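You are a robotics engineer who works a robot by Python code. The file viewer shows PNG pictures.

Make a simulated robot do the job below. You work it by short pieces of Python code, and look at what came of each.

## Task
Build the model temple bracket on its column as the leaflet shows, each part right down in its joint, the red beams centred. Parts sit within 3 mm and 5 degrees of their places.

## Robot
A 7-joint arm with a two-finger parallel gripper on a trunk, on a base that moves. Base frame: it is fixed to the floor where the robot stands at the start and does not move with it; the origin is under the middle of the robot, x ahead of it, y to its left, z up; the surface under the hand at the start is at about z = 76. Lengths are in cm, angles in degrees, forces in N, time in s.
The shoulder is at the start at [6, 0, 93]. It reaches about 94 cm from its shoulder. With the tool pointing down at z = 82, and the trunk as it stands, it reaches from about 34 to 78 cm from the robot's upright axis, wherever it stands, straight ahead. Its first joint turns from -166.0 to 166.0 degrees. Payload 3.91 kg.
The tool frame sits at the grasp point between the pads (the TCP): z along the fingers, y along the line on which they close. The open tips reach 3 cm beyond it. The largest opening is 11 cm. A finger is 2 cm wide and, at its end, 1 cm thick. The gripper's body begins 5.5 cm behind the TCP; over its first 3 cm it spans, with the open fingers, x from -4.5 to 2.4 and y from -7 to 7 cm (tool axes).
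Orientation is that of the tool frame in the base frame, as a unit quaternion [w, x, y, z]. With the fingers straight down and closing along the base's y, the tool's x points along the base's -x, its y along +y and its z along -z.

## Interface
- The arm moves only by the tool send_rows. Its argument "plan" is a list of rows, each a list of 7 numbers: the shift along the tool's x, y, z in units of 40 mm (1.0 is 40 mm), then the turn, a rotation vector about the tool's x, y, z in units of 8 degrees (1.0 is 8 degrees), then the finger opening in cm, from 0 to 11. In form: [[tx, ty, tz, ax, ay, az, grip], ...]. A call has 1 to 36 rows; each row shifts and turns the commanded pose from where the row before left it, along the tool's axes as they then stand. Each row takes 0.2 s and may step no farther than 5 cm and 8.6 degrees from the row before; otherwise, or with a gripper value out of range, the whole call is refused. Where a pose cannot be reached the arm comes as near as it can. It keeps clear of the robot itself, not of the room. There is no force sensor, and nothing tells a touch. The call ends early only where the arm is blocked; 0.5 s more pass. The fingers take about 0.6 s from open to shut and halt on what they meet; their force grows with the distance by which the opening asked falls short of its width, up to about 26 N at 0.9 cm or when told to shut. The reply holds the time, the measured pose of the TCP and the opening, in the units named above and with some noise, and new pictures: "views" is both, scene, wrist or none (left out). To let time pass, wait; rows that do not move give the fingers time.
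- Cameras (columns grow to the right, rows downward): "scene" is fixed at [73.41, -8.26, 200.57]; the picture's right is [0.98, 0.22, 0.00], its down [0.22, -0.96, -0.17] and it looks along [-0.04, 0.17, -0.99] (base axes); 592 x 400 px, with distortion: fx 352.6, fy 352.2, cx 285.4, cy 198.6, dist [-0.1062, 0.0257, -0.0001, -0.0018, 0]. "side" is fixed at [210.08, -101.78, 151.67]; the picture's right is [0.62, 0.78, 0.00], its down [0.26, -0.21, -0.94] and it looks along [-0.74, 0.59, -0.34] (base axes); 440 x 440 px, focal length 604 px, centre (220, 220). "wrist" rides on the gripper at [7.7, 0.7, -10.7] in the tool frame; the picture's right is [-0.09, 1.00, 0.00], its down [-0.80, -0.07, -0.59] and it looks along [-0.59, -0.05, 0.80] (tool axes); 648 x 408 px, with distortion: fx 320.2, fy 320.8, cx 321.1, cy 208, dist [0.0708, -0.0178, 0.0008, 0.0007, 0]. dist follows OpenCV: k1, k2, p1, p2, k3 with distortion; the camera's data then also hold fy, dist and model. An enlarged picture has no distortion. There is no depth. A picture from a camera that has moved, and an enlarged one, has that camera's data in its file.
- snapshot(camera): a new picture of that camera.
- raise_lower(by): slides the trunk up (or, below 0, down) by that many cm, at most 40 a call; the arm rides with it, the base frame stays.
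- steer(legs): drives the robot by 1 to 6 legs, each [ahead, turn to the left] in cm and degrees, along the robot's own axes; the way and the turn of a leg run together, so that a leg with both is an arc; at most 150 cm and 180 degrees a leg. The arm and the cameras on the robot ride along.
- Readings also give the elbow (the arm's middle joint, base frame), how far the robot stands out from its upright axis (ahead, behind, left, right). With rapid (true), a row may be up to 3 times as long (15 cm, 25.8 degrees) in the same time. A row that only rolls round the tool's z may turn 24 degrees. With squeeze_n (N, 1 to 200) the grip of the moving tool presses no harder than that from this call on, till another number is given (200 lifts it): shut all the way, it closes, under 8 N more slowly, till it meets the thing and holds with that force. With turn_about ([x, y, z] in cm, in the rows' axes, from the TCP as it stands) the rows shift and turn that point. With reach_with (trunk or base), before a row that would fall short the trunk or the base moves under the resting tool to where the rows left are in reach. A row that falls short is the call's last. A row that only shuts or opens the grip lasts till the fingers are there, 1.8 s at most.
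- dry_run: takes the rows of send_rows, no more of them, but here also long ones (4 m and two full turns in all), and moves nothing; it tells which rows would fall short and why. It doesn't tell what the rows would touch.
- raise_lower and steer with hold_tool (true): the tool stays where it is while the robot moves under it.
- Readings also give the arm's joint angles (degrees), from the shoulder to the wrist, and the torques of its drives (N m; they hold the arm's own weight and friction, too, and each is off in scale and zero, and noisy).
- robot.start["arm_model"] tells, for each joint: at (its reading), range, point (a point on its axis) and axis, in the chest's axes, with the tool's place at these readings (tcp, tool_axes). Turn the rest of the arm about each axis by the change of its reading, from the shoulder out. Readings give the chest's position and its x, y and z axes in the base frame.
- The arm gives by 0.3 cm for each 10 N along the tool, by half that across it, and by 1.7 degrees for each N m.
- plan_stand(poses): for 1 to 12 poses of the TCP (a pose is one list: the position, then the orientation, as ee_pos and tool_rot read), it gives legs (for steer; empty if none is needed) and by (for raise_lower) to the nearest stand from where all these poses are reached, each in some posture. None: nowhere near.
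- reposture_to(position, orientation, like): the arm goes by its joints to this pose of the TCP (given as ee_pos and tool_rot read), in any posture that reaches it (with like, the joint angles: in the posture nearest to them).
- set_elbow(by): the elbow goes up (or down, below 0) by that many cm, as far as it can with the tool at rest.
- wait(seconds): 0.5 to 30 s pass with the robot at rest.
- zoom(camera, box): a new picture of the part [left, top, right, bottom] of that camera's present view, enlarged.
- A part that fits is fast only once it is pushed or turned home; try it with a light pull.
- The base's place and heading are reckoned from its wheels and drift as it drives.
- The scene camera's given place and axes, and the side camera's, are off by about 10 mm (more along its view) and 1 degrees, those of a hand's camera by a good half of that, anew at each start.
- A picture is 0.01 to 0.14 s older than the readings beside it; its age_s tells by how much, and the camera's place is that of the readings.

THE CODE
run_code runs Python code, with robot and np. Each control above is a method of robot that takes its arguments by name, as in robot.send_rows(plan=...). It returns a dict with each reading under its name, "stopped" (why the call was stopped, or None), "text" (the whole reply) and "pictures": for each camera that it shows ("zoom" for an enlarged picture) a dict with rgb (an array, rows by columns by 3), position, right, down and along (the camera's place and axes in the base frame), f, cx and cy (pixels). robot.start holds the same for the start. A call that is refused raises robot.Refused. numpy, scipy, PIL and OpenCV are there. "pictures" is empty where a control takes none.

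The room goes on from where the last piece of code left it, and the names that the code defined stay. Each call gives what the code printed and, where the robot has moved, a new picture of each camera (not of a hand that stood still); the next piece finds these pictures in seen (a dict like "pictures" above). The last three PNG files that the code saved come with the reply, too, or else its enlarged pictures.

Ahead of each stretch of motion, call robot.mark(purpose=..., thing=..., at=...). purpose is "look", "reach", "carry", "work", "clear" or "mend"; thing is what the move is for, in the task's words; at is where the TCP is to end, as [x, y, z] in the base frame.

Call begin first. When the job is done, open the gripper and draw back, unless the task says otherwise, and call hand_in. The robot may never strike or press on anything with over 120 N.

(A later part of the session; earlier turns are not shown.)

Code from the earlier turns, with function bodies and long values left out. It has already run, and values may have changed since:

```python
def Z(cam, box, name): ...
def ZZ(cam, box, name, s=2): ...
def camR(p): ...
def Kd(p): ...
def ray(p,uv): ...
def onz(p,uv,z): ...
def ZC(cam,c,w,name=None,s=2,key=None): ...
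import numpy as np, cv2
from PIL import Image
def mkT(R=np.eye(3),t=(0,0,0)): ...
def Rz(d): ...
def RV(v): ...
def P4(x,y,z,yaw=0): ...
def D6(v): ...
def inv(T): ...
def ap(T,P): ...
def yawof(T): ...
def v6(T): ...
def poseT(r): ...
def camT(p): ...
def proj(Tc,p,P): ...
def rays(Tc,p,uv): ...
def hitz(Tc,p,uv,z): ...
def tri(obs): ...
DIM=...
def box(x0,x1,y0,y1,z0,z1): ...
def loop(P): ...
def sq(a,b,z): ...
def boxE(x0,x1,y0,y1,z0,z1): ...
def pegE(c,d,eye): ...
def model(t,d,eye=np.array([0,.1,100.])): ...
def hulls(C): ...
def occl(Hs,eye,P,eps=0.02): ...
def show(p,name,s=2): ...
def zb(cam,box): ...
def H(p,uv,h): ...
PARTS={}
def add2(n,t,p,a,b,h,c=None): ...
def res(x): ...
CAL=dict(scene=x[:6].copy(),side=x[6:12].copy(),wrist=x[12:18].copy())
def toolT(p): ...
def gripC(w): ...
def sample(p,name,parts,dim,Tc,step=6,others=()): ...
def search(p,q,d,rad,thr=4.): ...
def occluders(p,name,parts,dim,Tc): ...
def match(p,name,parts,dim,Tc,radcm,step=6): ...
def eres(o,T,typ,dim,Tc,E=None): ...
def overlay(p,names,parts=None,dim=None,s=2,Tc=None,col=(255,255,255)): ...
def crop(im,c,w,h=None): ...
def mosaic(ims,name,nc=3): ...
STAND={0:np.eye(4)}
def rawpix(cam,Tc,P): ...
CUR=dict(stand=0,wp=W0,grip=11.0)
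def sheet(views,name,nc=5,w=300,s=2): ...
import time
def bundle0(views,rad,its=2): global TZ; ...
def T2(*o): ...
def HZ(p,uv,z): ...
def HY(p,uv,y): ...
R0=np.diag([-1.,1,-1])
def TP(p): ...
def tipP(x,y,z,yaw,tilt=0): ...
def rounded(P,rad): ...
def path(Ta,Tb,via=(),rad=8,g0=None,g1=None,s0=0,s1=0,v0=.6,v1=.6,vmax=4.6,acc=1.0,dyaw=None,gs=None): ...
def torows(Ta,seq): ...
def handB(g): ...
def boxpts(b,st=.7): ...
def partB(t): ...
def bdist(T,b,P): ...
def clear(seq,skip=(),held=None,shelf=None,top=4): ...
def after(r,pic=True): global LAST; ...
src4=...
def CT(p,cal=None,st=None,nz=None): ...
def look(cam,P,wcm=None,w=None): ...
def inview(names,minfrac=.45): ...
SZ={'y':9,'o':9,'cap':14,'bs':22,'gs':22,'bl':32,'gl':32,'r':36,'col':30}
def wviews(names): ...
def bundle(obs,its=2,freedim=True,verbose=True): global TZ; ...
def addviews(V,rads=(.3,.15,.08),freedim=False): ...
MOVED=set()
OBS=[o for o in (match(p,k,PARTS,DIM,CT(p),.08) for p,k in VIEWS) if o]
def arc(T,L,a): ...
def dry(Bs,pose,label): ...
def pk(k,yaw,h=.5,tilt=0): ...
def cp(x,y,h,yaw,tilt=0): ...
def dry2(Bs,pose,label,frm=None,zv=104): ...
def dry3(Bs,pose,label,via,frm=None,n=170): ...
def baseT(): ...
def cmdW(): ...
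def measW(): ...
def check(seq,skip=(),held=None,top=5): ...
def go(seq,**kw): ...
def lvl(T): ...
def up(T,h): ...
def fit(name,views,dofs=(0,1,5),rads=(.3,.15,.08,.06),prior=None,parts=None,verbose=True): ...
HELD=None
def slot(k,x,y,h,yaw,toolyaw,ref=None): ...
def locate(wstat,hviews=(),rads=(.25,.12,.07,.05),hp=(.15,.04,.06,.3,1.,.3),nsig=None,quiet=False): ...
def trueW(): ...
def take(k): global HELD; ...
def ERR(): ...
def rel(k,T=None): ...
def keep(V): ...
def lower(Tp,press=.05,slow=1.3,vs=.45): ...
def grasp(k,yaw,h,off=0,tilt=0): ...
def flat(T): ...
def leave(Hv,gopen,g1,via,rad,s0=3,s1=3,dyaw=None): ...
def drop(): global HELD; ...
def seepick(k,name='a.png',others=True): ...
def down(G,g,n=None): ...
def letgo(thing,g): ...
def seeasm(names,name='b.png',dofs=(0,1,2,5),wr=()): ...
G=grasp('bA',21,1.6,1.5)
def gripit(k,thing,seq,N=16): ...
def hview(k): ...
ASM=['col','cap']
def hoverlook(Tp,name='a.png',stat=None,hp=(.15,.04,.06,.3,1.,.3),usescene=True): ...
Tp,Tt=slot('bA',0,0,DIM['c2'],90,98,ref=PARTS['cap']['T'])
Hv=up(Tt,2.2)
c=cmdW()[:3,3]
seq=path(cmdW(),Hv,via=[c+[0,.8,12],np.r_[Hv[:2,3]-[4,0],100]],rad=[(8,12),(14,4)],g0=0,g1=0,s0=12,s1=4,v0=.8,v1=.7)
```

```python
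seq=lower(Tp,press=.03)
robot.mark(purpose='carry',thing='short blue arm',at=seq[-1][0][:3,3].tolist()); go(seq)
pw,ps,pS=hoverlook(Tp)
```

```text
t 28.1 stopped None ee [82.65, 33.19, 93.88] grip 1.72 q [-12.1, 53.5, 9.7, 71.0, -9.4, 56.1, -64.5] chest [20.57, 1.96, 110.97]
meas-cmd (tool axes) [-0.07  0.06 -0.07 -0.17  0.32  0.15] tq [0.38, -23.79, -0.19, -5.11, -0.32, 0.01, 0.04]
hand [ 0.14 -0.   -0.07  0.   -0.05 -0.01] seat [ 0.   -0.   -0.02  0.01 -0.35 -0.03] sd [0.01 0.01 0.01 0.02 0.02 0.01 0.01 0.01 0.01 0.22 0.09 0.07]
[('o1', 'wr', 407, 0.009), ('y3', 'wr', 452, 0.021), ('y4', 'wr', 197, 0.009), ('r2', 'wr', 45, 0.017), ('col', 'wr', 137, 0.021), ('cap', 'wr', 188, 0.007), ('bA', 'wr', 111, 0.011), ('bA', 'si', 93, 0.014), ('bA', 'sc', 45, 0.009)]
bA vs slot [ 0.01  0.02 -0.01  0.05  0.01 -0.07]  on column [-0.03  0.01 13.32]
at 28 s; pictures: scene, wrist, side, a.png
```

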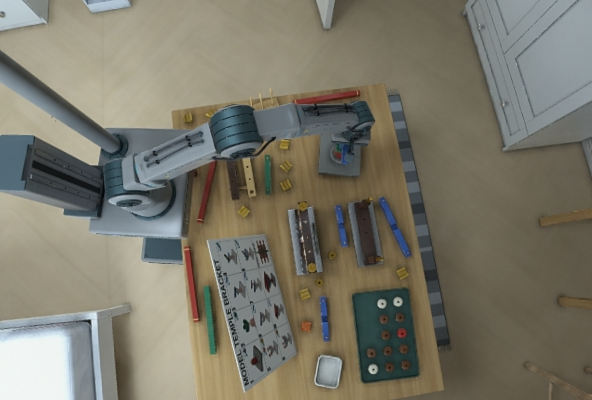

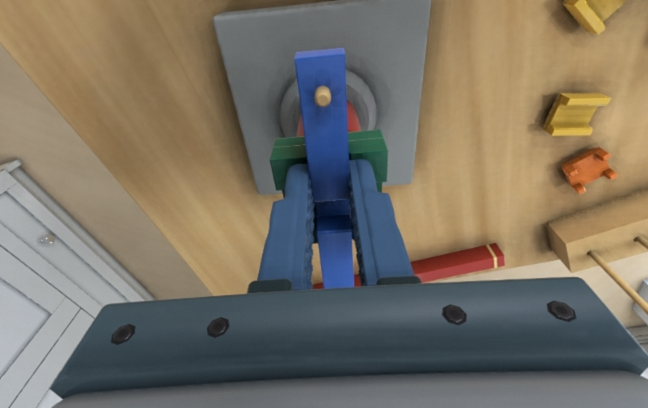

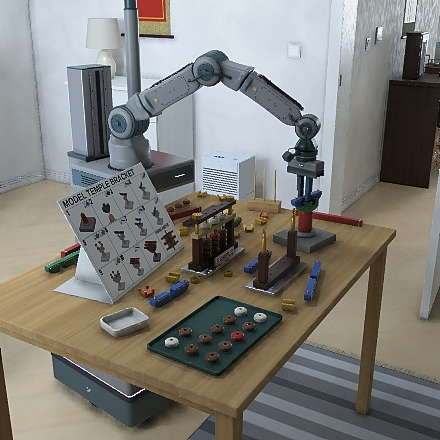

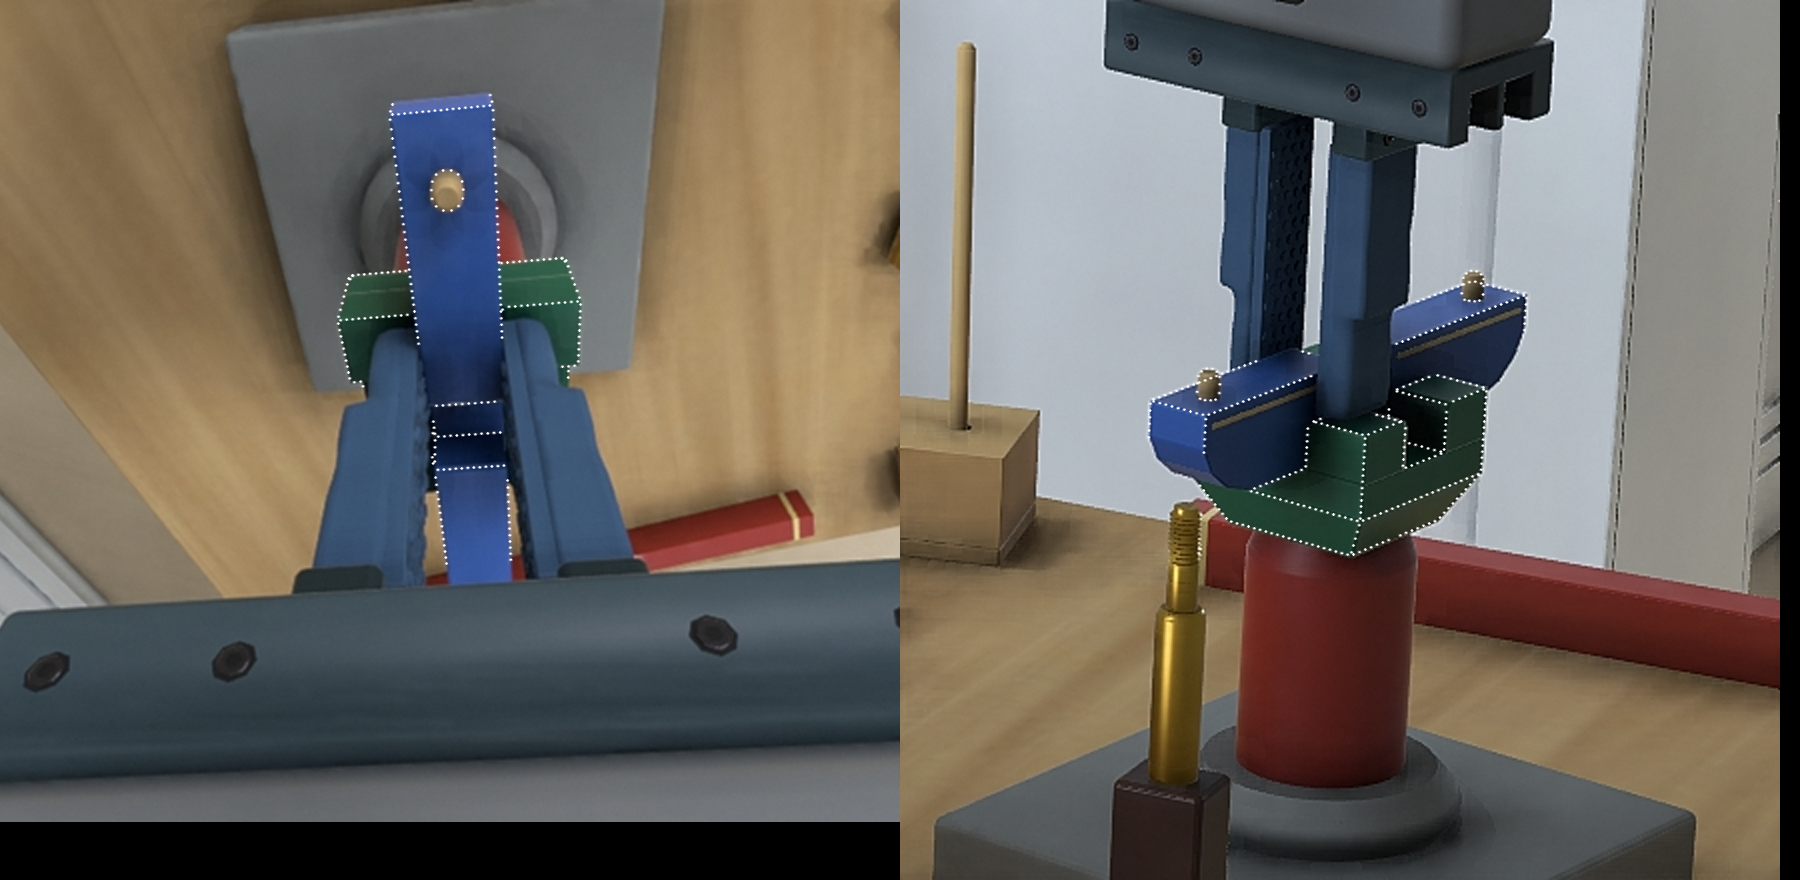

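```python
def settle(k):
    PARTS[k]['T']=flat(PARTS[k]['T']); ASM.append(k)
def nextpick(k,thing,G,hov,g1,via=None,rad=None,lift=5,dyaw=None,s0=3,s1=3,do=True):
    Hv=up(G,hov); c=cmdW()[:3,3]
    via=via if via is not None else [c+[0,0,lift],np.r_[Hv[:2,3],Hv[2,3]+9]]; rad=rad or [(lift*.6,10),(12,7)]
    seq=path(cmdW(),Hv,via=via,rad=rad,g0=CUR['g'],g1=g1,s0=s0,s1=s1,v0=.7,v1=.8,dyaw=dyaw)
    print('end clearance',clear([(G,g1)],[k],None,baseT(),3))
    if check(seq[2:]) and 'every' in robot.dry_run(plan=torows(cmdW(),(seq+[(G,g1)])[:36]))['text'] and do:
        robot.mark(purpose='reach',thing=thing,at=G[:3,3].tolist()); go(seq); return seepick(k)
    return seq
letgo('short blue arm',3.2); settle('bA')
G=grasp('gS',105,1.6,2.3)
pw=nextpick('gS','short green arm',G,3.2,3.6)
seeasm(['cap','bA'])
```

```text
t 28.7 stopped None ee [82.65, 33.18, 93.84] grip 3.24 q [-12.1, 53.5, 9.7, 70.9, -9.4, 56.2, -64.5] chest [20.57, 1.96, 110.97]
meas-cmd (tool axes) [-0.06  0.06 -0.02 -0.24  0.35  0.16] tq [-0.27, -22.71, -0.04, -5.59, -0.17, -0.04, -0.03]
end clearance [('planks', (1.3, 0)), ('y5', (1.6, 0)), ('y4', (4.3, 0))]
rows 10 clear [('gS', (1.7, 9)), ('bA', (1.8, 0)), ('planks', (2.3, 9)), ('y5', (3.3, 9)), ('cap', (3.6, 1))]
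every row is in reach
t 31.6 stopped None ee [59.33, 19.32, 84.03] grip 3.63 q [-11.6, 38.9, 4.3, 131.1, -14.8, 10.2, -64.2] chest [20.57, 1.97, 111.01]
meas-cmd (tool axes) [-0.07  0.01 -0.23 -0.04  0.07  0.14] tq [-0.04, -16.84, -1.02, -1.42, -0.19, -0.09, -0.03]
hand [ 0.07 -0.04  0.02 -0.02  0.02  0.06] seat [0. 0. 0. 0. 0. 0.] sd [0.01 0.01 0.02 0.08 0.08 0.04 0.15 0.04 0.06 0.3  1.   0.3 ]
[('y4', 'wr', 200, 0.006), ('y5', 'wr', 358, 0.01), ('gS', 'wr', 119, 0.004)]
gS moved [ 0.02  0.    0.    0.    0.   -0.02] sd [0.01 0.   0.04] res [0.004] n [119]
cap moved [-0.02  0.04 -0.02  0.    0.   -0.18] sd [0.01 0.01 0.01 0.15] res [0.022, 0.031] n [132, 137]
    cap on column [-0.03  0.04 10.96  0.    0.   -0.29]
bA moved [ 0.01 -0.   -0.01  0.    0.   -0.06] sd [0.01 0.01 0.01 0.06] res [0.017, 0.01] n [135, 171]
    bA on column [-0.02  0.02 13.31  0.    0.   89.76]
at 32 s; pictures: scene, wrist, side, a.png, b.png
```

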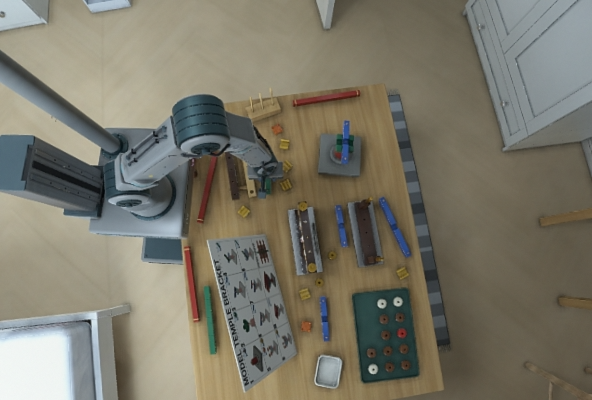

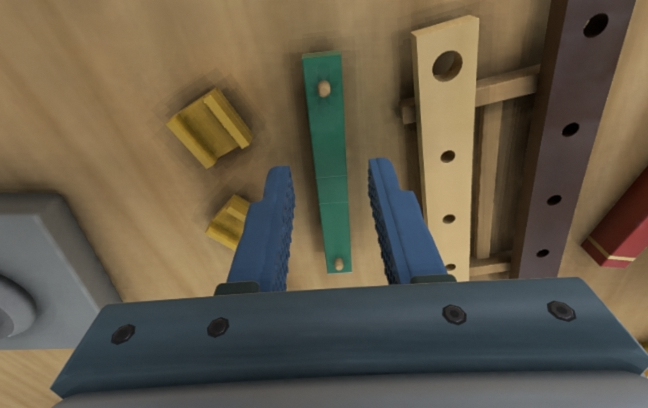

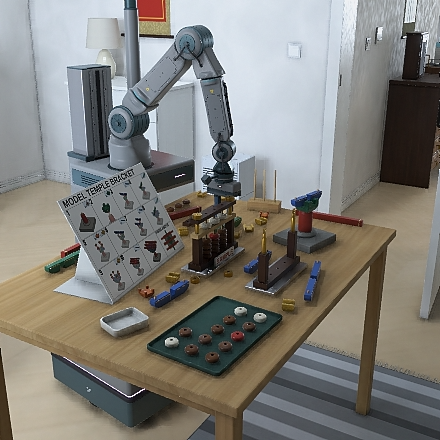

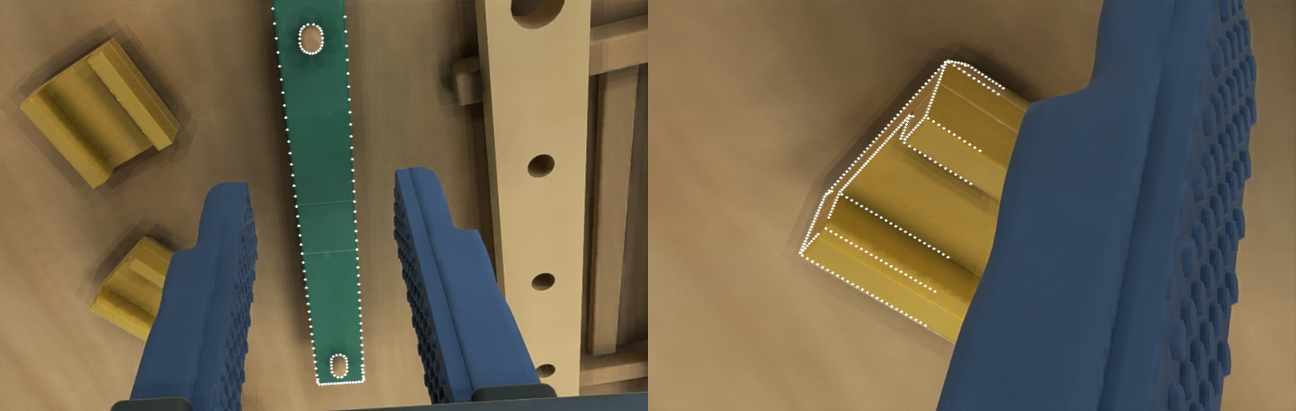

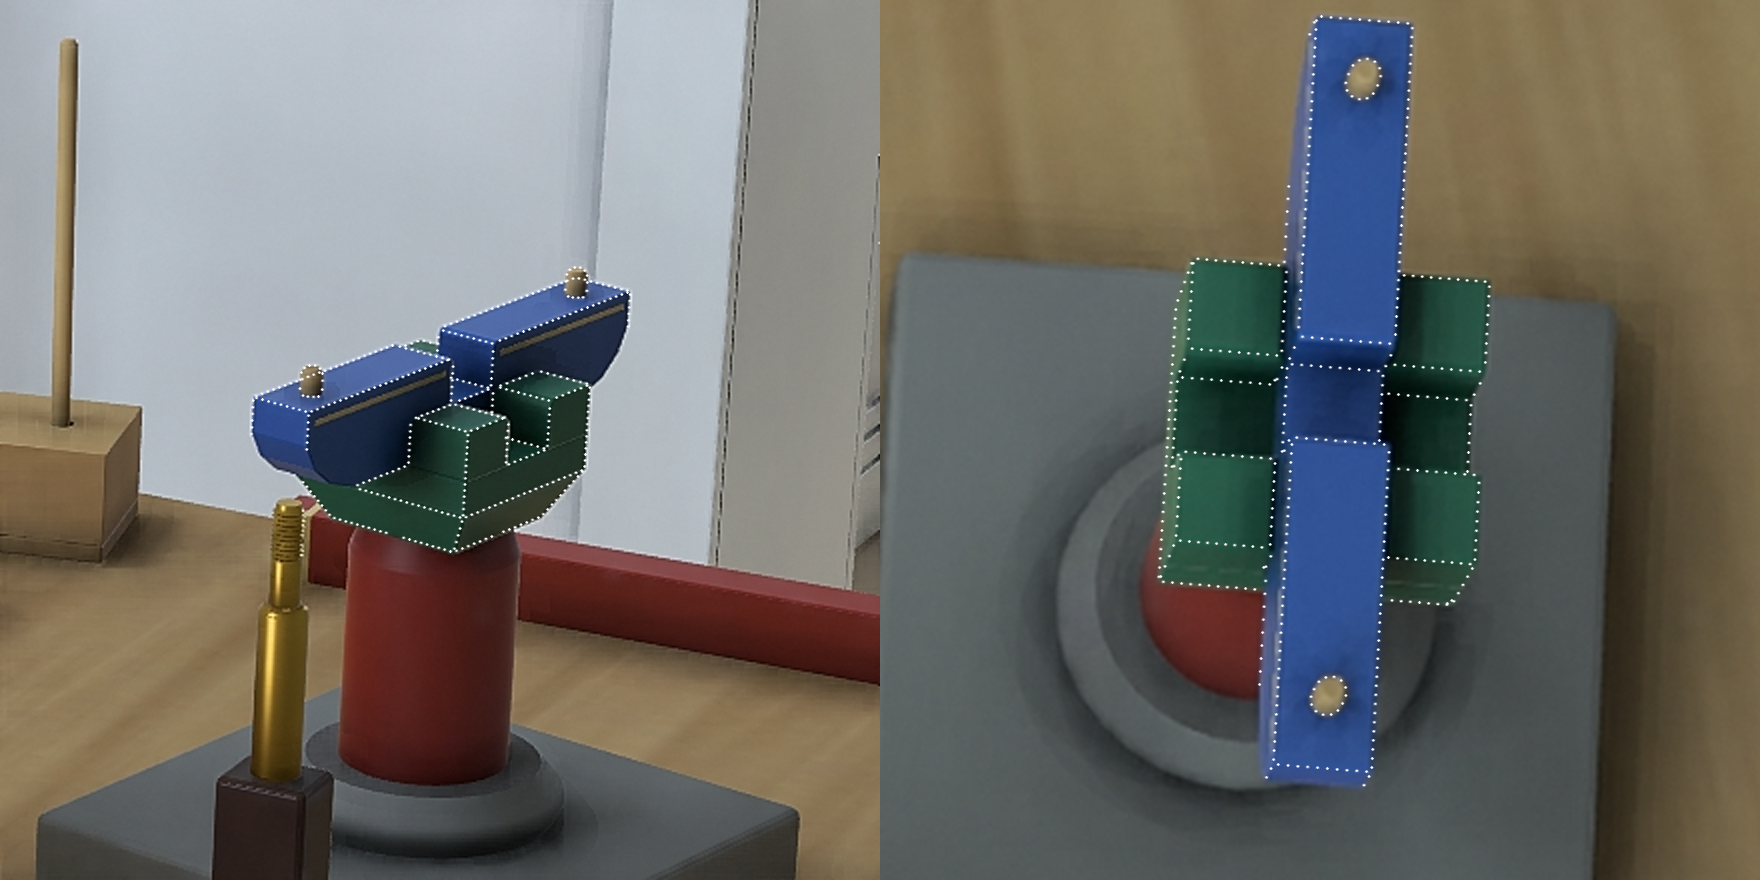

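```python
def carry(thing,Tp,Tt,hov,via,rad,s0=4,s1=3,dyaw=None,do=True,minc=.55,**kw):
    Hv=up(Tt,hov); seq=path(cmdW(),Hv,via=via,rad=rad,g0=0,g1=0,s0=s0,s1=s1,v0=.8,v1=.7,dyaw=dyaw)
    ok=check(seq,held=HELD); cl=clear(seq[1:],(),HELD,None,1)[0][1][0]
    if ok and do and cl>=minc:
        robot.mark(purpose='carry',thing=thing,at=Tt[:3,3].tolist()); go(seq); return hoverlook(Tp,**kw)
    print('not moved'); return seq
G=grasp('gS',105,1.6,2.3); pw=gripit('gS','short green arm',down(G,3.2))
Tp,Tt=slot('gS',0,0,0,-90,8.6,ref=PARTS['bA']['T']); c=cmdW()[:3,3]
out=carry('short green arm',Tp,Tt,3.5,[np.r_[c[:2]+[1,1],101],np.r_[Tt[:2,3],101]],[(13,10),(10,3)],s0=7)
```

```text
t 33.6 stopped None ee [59.32, 19.22, 80.42] grip 1.76 q [-13.3, 44.7, 2.3, 129.7, -15.6, 5.8, -63.7] chest [20.58, 1.96, 111.01]
meas-cmd (tool axes) [-0.02  0.01 -0.04 -0.11  0.21 -0.15] tq [0.16, -17.47, -0.57, -1.0, -0.18, -0.12, -0.04]
hand [-0.   -0.09 -0.06  0.06 -0.06 -0.01] seat [0. 0. 0. 0. 0. 0.] sd [0.01 0.01 0.02 0.09 0.09 0.07 0.15 0.04 0.06 0.3  1.   0.3 ]
[('y4', 'wr', 330, 0.01), ('y5', 'wr', 397, 0.018)]
gS moved [-0.01  0.03  0.    0.    0.    0.26] sd [0.01 0.01 0.08] res [0.012] n [76]
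in hand [  2.28   0.    -4.49  -0.1   -0.02 179.9 ]
rows 18 clear [('bA/held', (0.2, 17)), ('bA', (1.7, 17)), ('cap/held', (2.1, 17)), ('planks/held', (2.6, 0)), ('planks', (3.1, 0))]
every row is in reach
not moved
at 34 s; pictures: scene, wrist, side, 278_zoom.png, 279_zoom.png, 280_zoom.png
```

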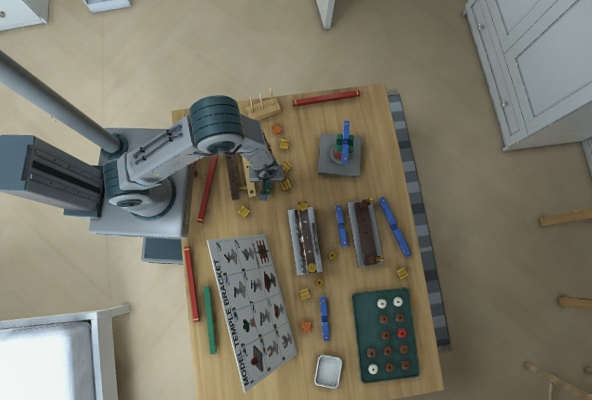

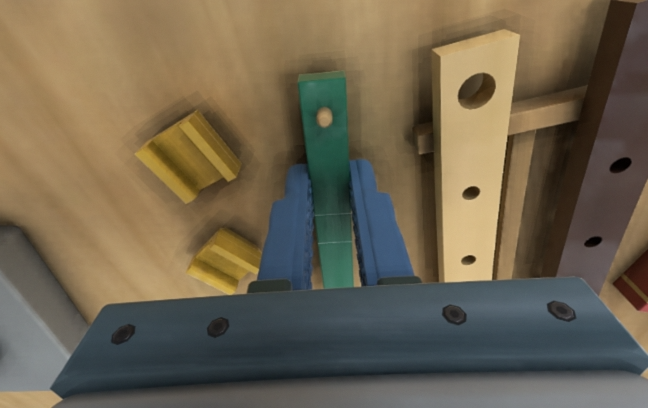

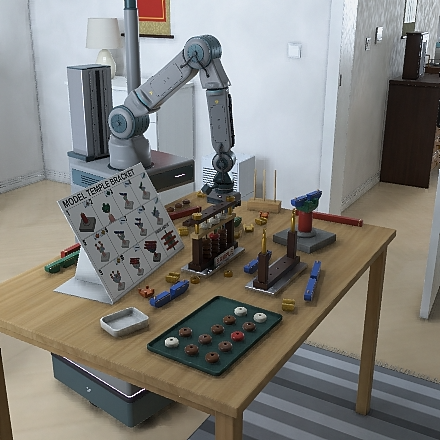

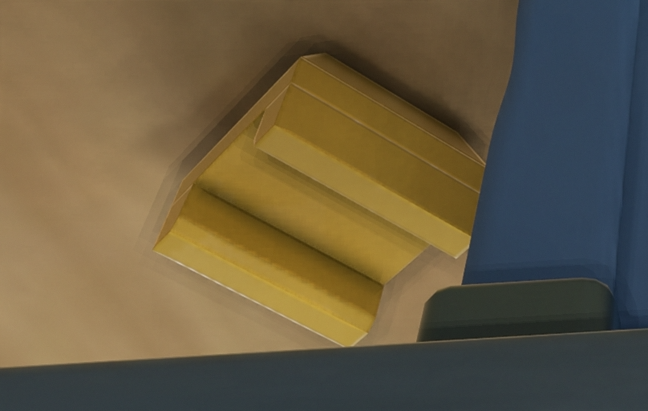

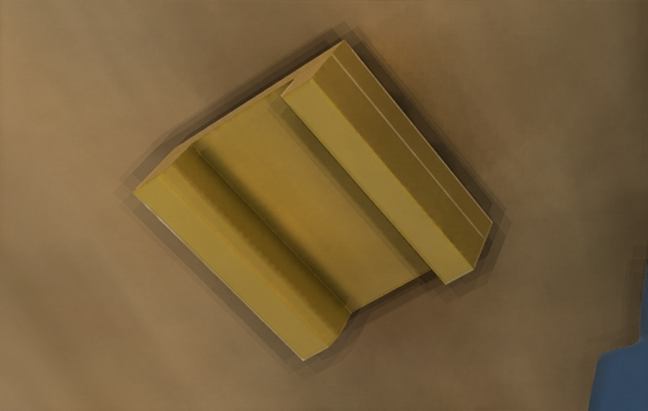

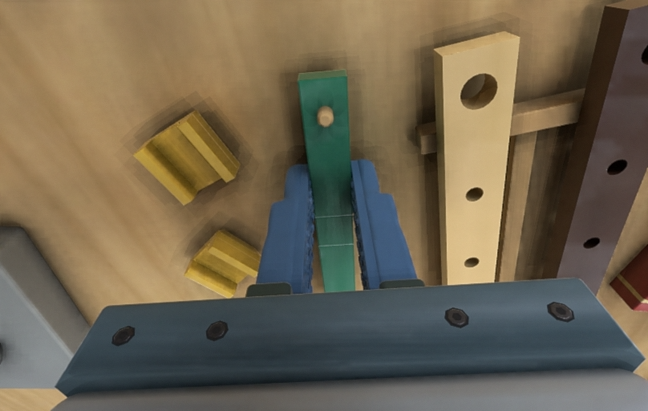

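```python
def partB(t):
    if t=='col': return [(-7.4,7.4,-7.4,7.4,0,2.5),(-4,4,-4,4,0,3.8),(-2.3,2.3,-2.3,2.3,0,10.9),(-.8,.8,-.8,.8,0,12.2)]
    V=np.concatenate(model(t,DIM)[0]); lo,hi=V.min(0),V.max(0); B=[(lo[0],hi[0],lo[1],hi[1],lo[2],hi[2])]
    if t in('bs','bl','gs'):
        p=DIM['pl' if t=='bl' else 'ps']; B+=[(s*p-.3,s*p+.3,-.3,.3,hi[2],hi[2]+.77) for s in(-1,1)]
    return B
out=carry('short green arm',Tp,Tt,3.5,[np.r_[c[:2]+[1,1],101],np.r_[Tt[:2,3],101]],[(13,10),(10,3)],s0=7)
```

```text
rows 18 clear [('bA/held', (0.9, 17)), ('cap/held', (2.1, 17)), ('bA', (2.5, 17)), ('planks/held', (2.6, 0)), ('planks', (3.1, 0))]
every row is in reach
t 37.8 stopped None ee [80.12, 34.31, 97.32] grip 1.72 q [-25.5, 48.2, -10.3, 75.3, 8.9, 57.3, 16.0] chest [20.58, 1.97, 110.94]
meas-cmd (tool axes) [ 0.14  0.04  0.04 -0.02  0.13 -0.28] tq [-0.05, -23.98, -2.33, -5.88, -0.18, 0.01, -0.03]
hand [ 0.02 -0.12 -0.05 -0.01 -0.05  0.09] seat [-0.03 -0.01  0.08  0.08 -0.03  0.04] sd [0.01 0.01 0.01 0.02 0.03 0.01 0.01 0.01 0.01 0.24 0.09 0.06]
[('bA', 'wr', 101, 0.029), ('r2', 'wr', 70, 0.014), ('col', 'wr', 101, 0.012), ('bB', 'wr', 287, 0.017), ('bL', 'wr', 159, 0.019), ('y8', 'wr', 191, 0.01), ('gS', 'wr', 69, 0.007), ('gS', 'si', 145, 0.015), ('gS', 'sc', 99, 0.011)]
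gS vs slot [ 0.14  0.08  3.43  0.04 -0.05  0.16]  on column [-0.16 -0.06 16.73]
at 38 s; pictures: scene, wrist, side, a.png
```

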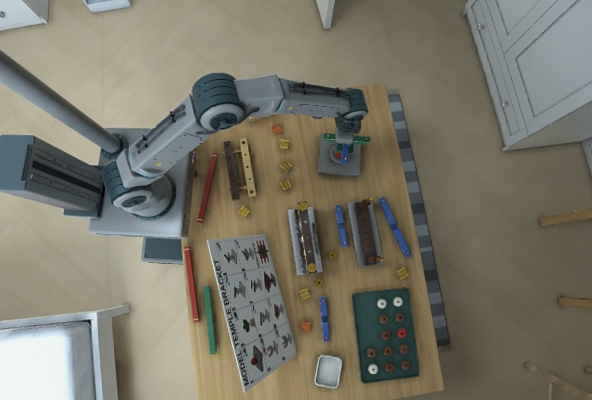

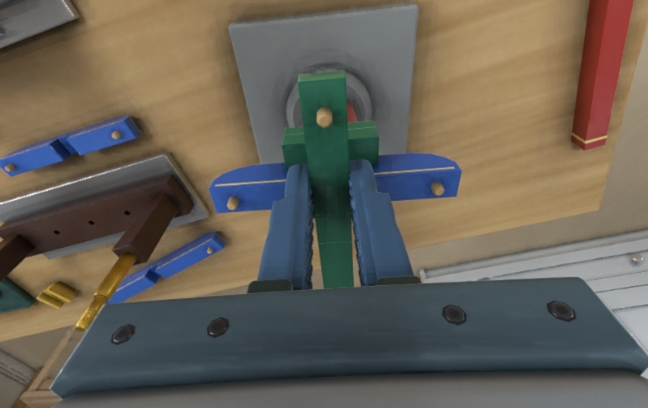

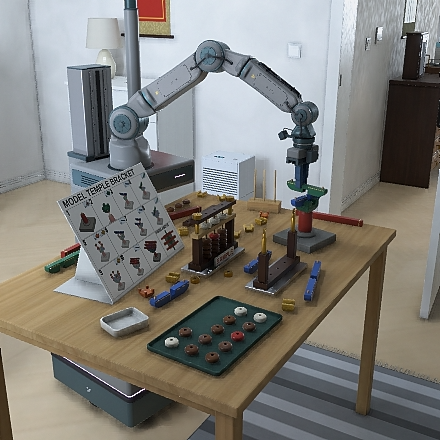

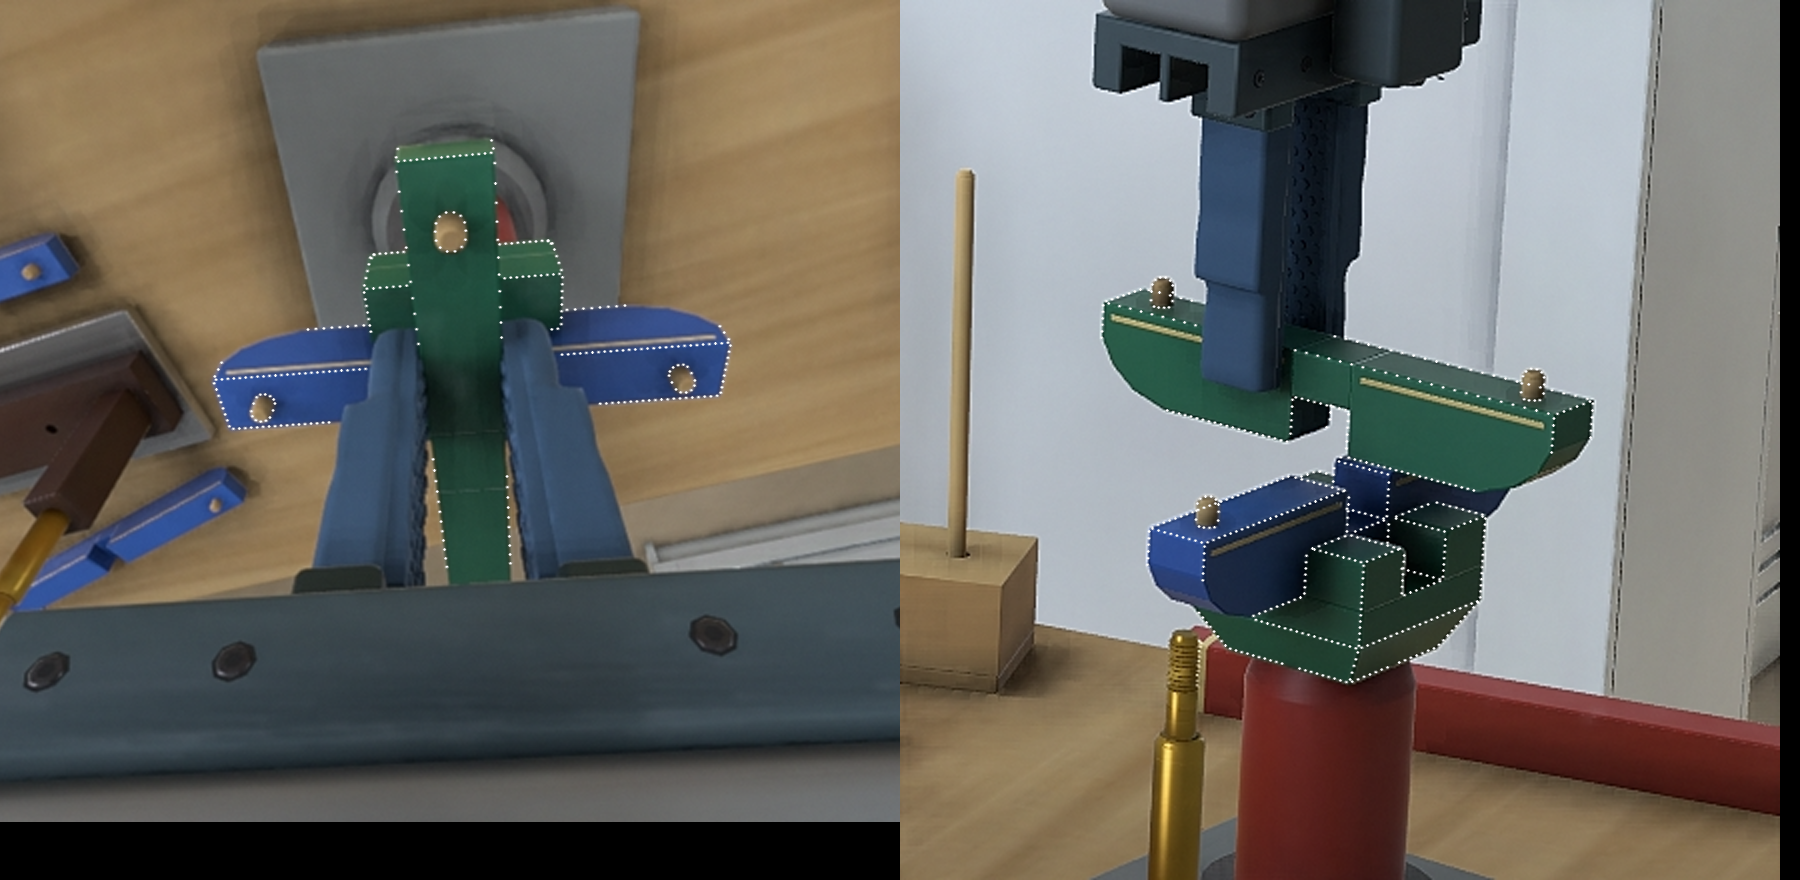

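```python
seq=lower(Tp,press=.03,slow=2.2,vs=.45)
robot.mark(purpose='carry',thing='short green arm',at=seq[-1][0][:3,3].tolist()); go(seq)
pw,ps,pS=hoverlook(Tp)
```

```text
t 39.7 stopped None ee [80.26, 34.55, 93.85] grip 1.72 q [-25.4, 51.2, -9.9, 75.6, 9.3, 54.0, 16.4] chest [20.58, 1.97, 110.94]
meas-cmd (tool axes) [ 0.07  0.1  -0.06  0.1  -0.07  0.16] tq [-1.06, -24.49, -2.38, -5.81, -0.14, -0.11, 0.05]
hand [ 0.1  -0.11 -0.04 -0.02  0.12  0.04] seat [-0.02 -0.   -0.    0.   -0.17  0.03] sd [0.01 0.01 0.01 0.02 0.03 0.02 0.01 0.01 0.01 0.24 0.09 0.06]
[('bA', 'wr', 105, 0.026), ('r2', 'wr', 56, 0.012), ('col', 'wr', 122, 0.013), ('bB', 'wr', 237, 0.011), ('bL', 'wr', 102, 0.011), ('gS', 'wr', 69, 0.013), ('gS', 'si', 109, 0.019), ('gS', 'sc', 94, 0.013)]
gS vs slot [-0.03 -0.04  0.07  0.12  0.2  -0.42]  on column [ 0.    0.06 13.37]
at 40 s; pictures: scene, wrist, side, a.png
```

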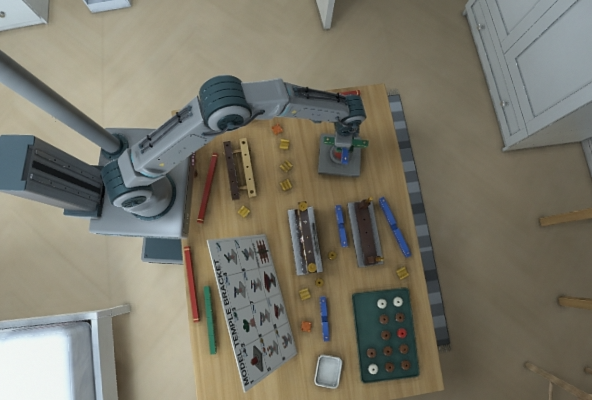

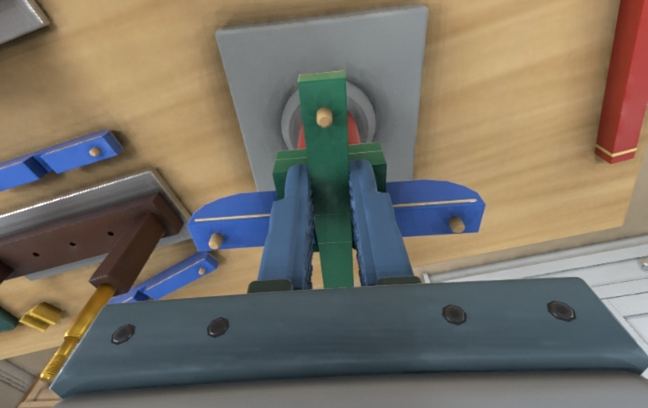

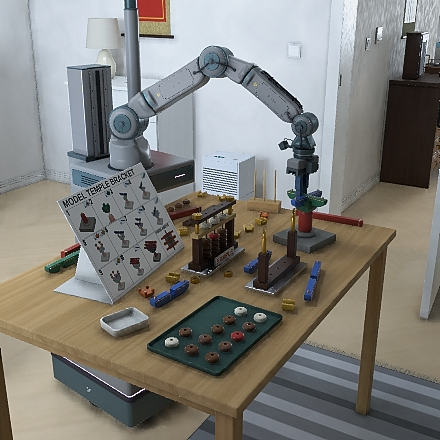

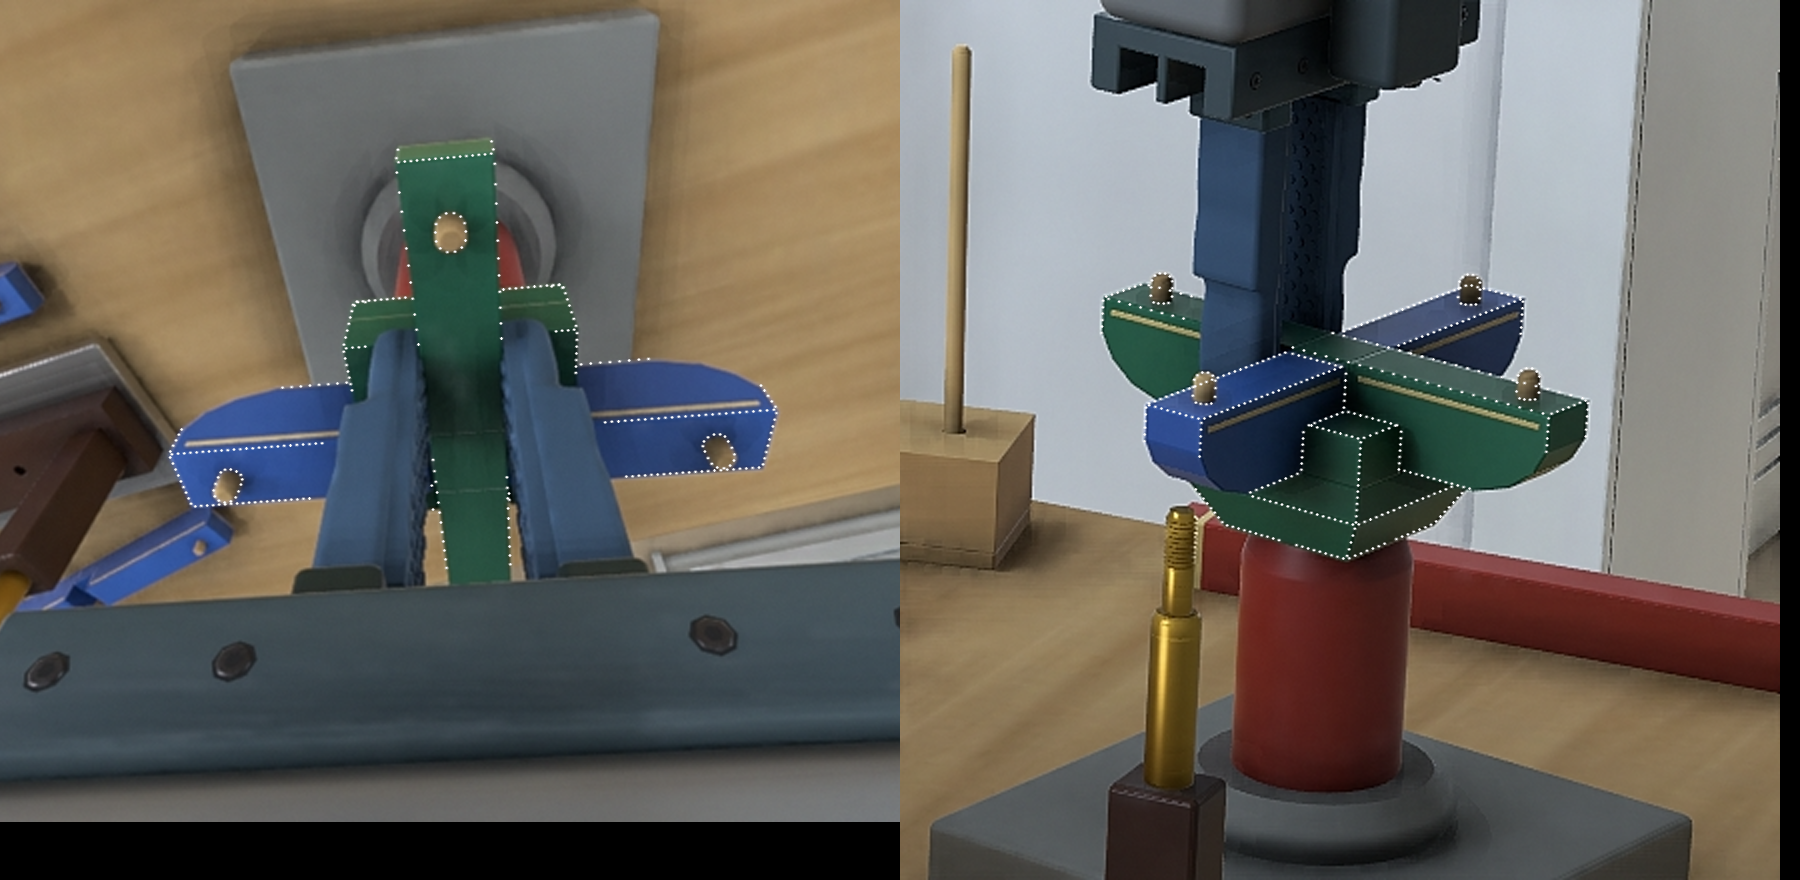

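```python
letgo('short green arm',3.2); settle('gS')
for y in (43,133):
    G=grasp('o1',y,.3); print(y,clear([(G,4.6),(up(G,4),4.6)],['o1'],None,baseT(),3))
G=grasp('o1',43,.3)
c=cmdW()[:3,3]
seq=nextpick('o1','orange block',G,3.4,4.6,via=[c+[0,0,5],np.r_[G[0,3]+.5,G[1,3]-1.5,94]],rad=[(3,8),(10,8)],do=False)
```

```text
t 40.3 stopped None ee [80.27, 34.57, 93.84] grip 3.23 q [-25.4, 51.2, -9.9, 75.5, 9.3, 54.0, 16.4] chest [20.58, 1.97, 110.94]
meas-cmd (tool axes) [ 0.05  0.13 -0.06  0.11 -0.09  0.15] tq [-0.16, -23.35, -2.6, -5.64, -0.16, -0.01, -0.03]
43 [('y3', (1.1, 0)), ('rods', (2.0, 1)), ('rodblock', (2.1, 0))]
133 [('rods', (2.8, 0)), ('y3', (3.7, 0)), ('rodblock', (4.5, 0))]
end clearance [('y3', (1.1, 0)), ('rods', (2.0, 0)), ('rodblock', (2.1, 0))]
rows 9 clear [('o1', (1.8, 8)), ('rods', (2.0, 8)), ('gS', (2.1, 0)), ('y3', (2.1, 8)), ('rodblock', (2.7, 8))]
every row is in reach
at 40 s; pictures: scene, wrist, side
```

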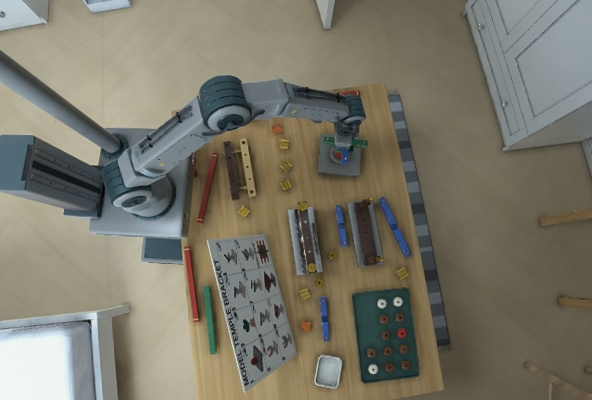

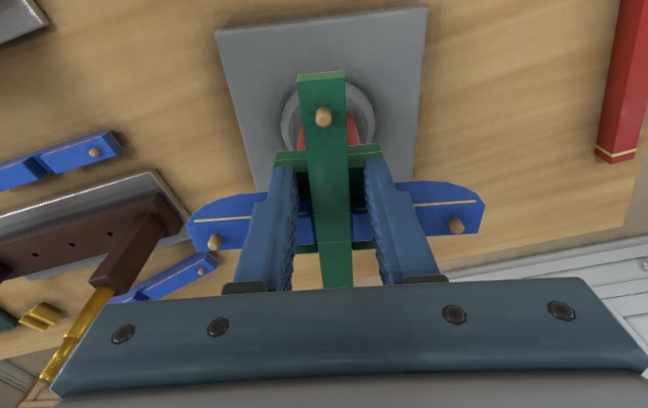

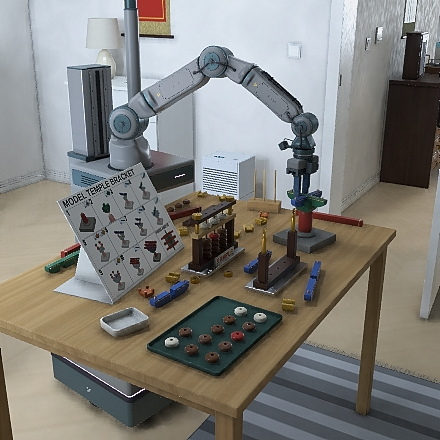

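```python
pw=nextpick('o1','orange block',G,3.4,4.6,via=[c+[0,0,5],np.r_[G[0,3]+.5,G[1,3]-1.5,94]],rad=[(3,8),(10,8)])
src4=src4.replace("if k not in MOVED: PARTS[k]['T']=HOME[k]","if k not in MOVED: PARTS[k]['T']=HOME[k]")
NSIG=[.07,.07,.07,.1,.1,.1]
OBS=[o for o in OBS if o['name']!='cap' or o['p'].get('k',0)<3]
old=dict(DIM); t=time.time(); bundle(OBS,2,True); print(len(OBS),time.time()-t,v6(STAND[1]),CAL); print({k:round(float(v),3) for k,v in DIM.items() if abs(v-old[k])>.004})
for k in('c1','cS','c3','c2'): DIM[k]=old[k]
fit('o1',[pw])
seeasm(['cap','bA','gS'])
```

```text
end clearance [('y3', (1.1, 0)), ('rods', (2.0, 0)), ('rodblock', (2.1, 0))]
rows 9 clear [('o1', (1.8, 8)), ('rods', (2.0, 8)), ('gS', (2.1, 0)), ('y3', (2.1, 8)), ('rodblock', (2.7, 8))]
every row is in reach
t 43.2 stopped None ee [57.74, 39.26, 82.64] grip 4.58 q [-38.8, 47.5, -0.5, 109.2, 0.7, 23.3, 5.6] chest [20.58, 1.99, 110.94]
meas-cmd (tool axes) [ 0.05  0.14 -0.09 -0.07  0.21 -0.13] tq [0.26, -20.18, -1.08, -3.46, -0.23, 0.07, -0.03]
hand [ 0.08 -0.22  0.02  0.05  0.02  0.13] seat [0. 0. 0. 0. 0. 0.] sd [0.01 0.01 0.02 0.08 0.09 0.05 0.15 0.04 0.06 0.3  1.   0.3 ]
[('y3', 'wr', 395, 0.019), ('y4', 'wr', 362, 0.022), ('o1', 'wr', 333, 0.011)]
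o1 moved [-0.01  0.01  0.    0.    0.    0.1 ] sd [0.01 0.   0.17] res [0.006] n [330]
res 0.015 TZ 75.91 wrist [-0.45 -0.71 -0.11 -0.51  0.11  0.17] sd [0.03 0.03 0.04 0.04 0.05 0.06 0.05]
99 2.547403573989868 [ 0.1  -0.03  0.   -0.    0.    0.05] {'scene': array([ 0.  ,  0.05,  0.24,  1.1 , -0.56, -0.46]), 'side': array([ 0.29,  0.24,  0.58, -0.63, -0.21, -0.41]), 'wrist': array([-0.45, -0.71, -0.11, -0.51,  0.11,  0.17])}
{'W': 1.794, 'nw': 1.816, 'Ls': 14.572, 'Ll': 22.546, 'Lg': 22.547, 'Lgs': 14.562, 'ps': 5.99, 'pl': 9.986, 'pg': 5.993, 'pr': 0.293, 'yS': 3.104, 'yL': 3.093, 'yB': 2.308, 'y2': 1.257, 'y3': 1.997, 'yc': 1.812, 'oS': 3.089, 'o3': 2.031, 'cS': 5.562, 'cB': 4.02, 'c1': 1.28, 'c3': 3.753, 'cc': 1.884, 'rL': 25.891, 'rW': 1.72, 'rH': 2.114, 'B': 14.899, 'Bh': 2.4, 'tS': 1.602, 't0': 10.996, 't1': 12.265, 'cr': 2.29}
o1 moved [ 0.05  0.05  0.    0.    0.   -0.02] sd [0.01 0.   0.17] res [0.008] n [338]
cap moved [ 0.09  0.07 -0.06  0.    0.    0.02] sd [0.01 0.01 0.01 0.14] res [0.024, 0.028] n [80, 84]
    cap on column [-0.05  0.04 10.98  0.    0.   -0.33]
bA moved [ 0.07 -0.13 -0.02  0.    0.   -0.26] sd [0.01 0.01 0.01 0.05] res [0.014, 0.011] n [111, 153]
    bA on column [-0.    0.02 13.36  0.    0.   89.45]
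gS moved [-0.07 -0.07 -0.09  0.    0.    0.1 ] sd [0.01 0.01 0.01 0.07] res [0.019, 0.01] n [129, 138]
    gS on column [ -0.04   0.06  13.36   0.     0.   179.38]
at 43 s; pictures: scene, wrist, side, a.png, b.png
```

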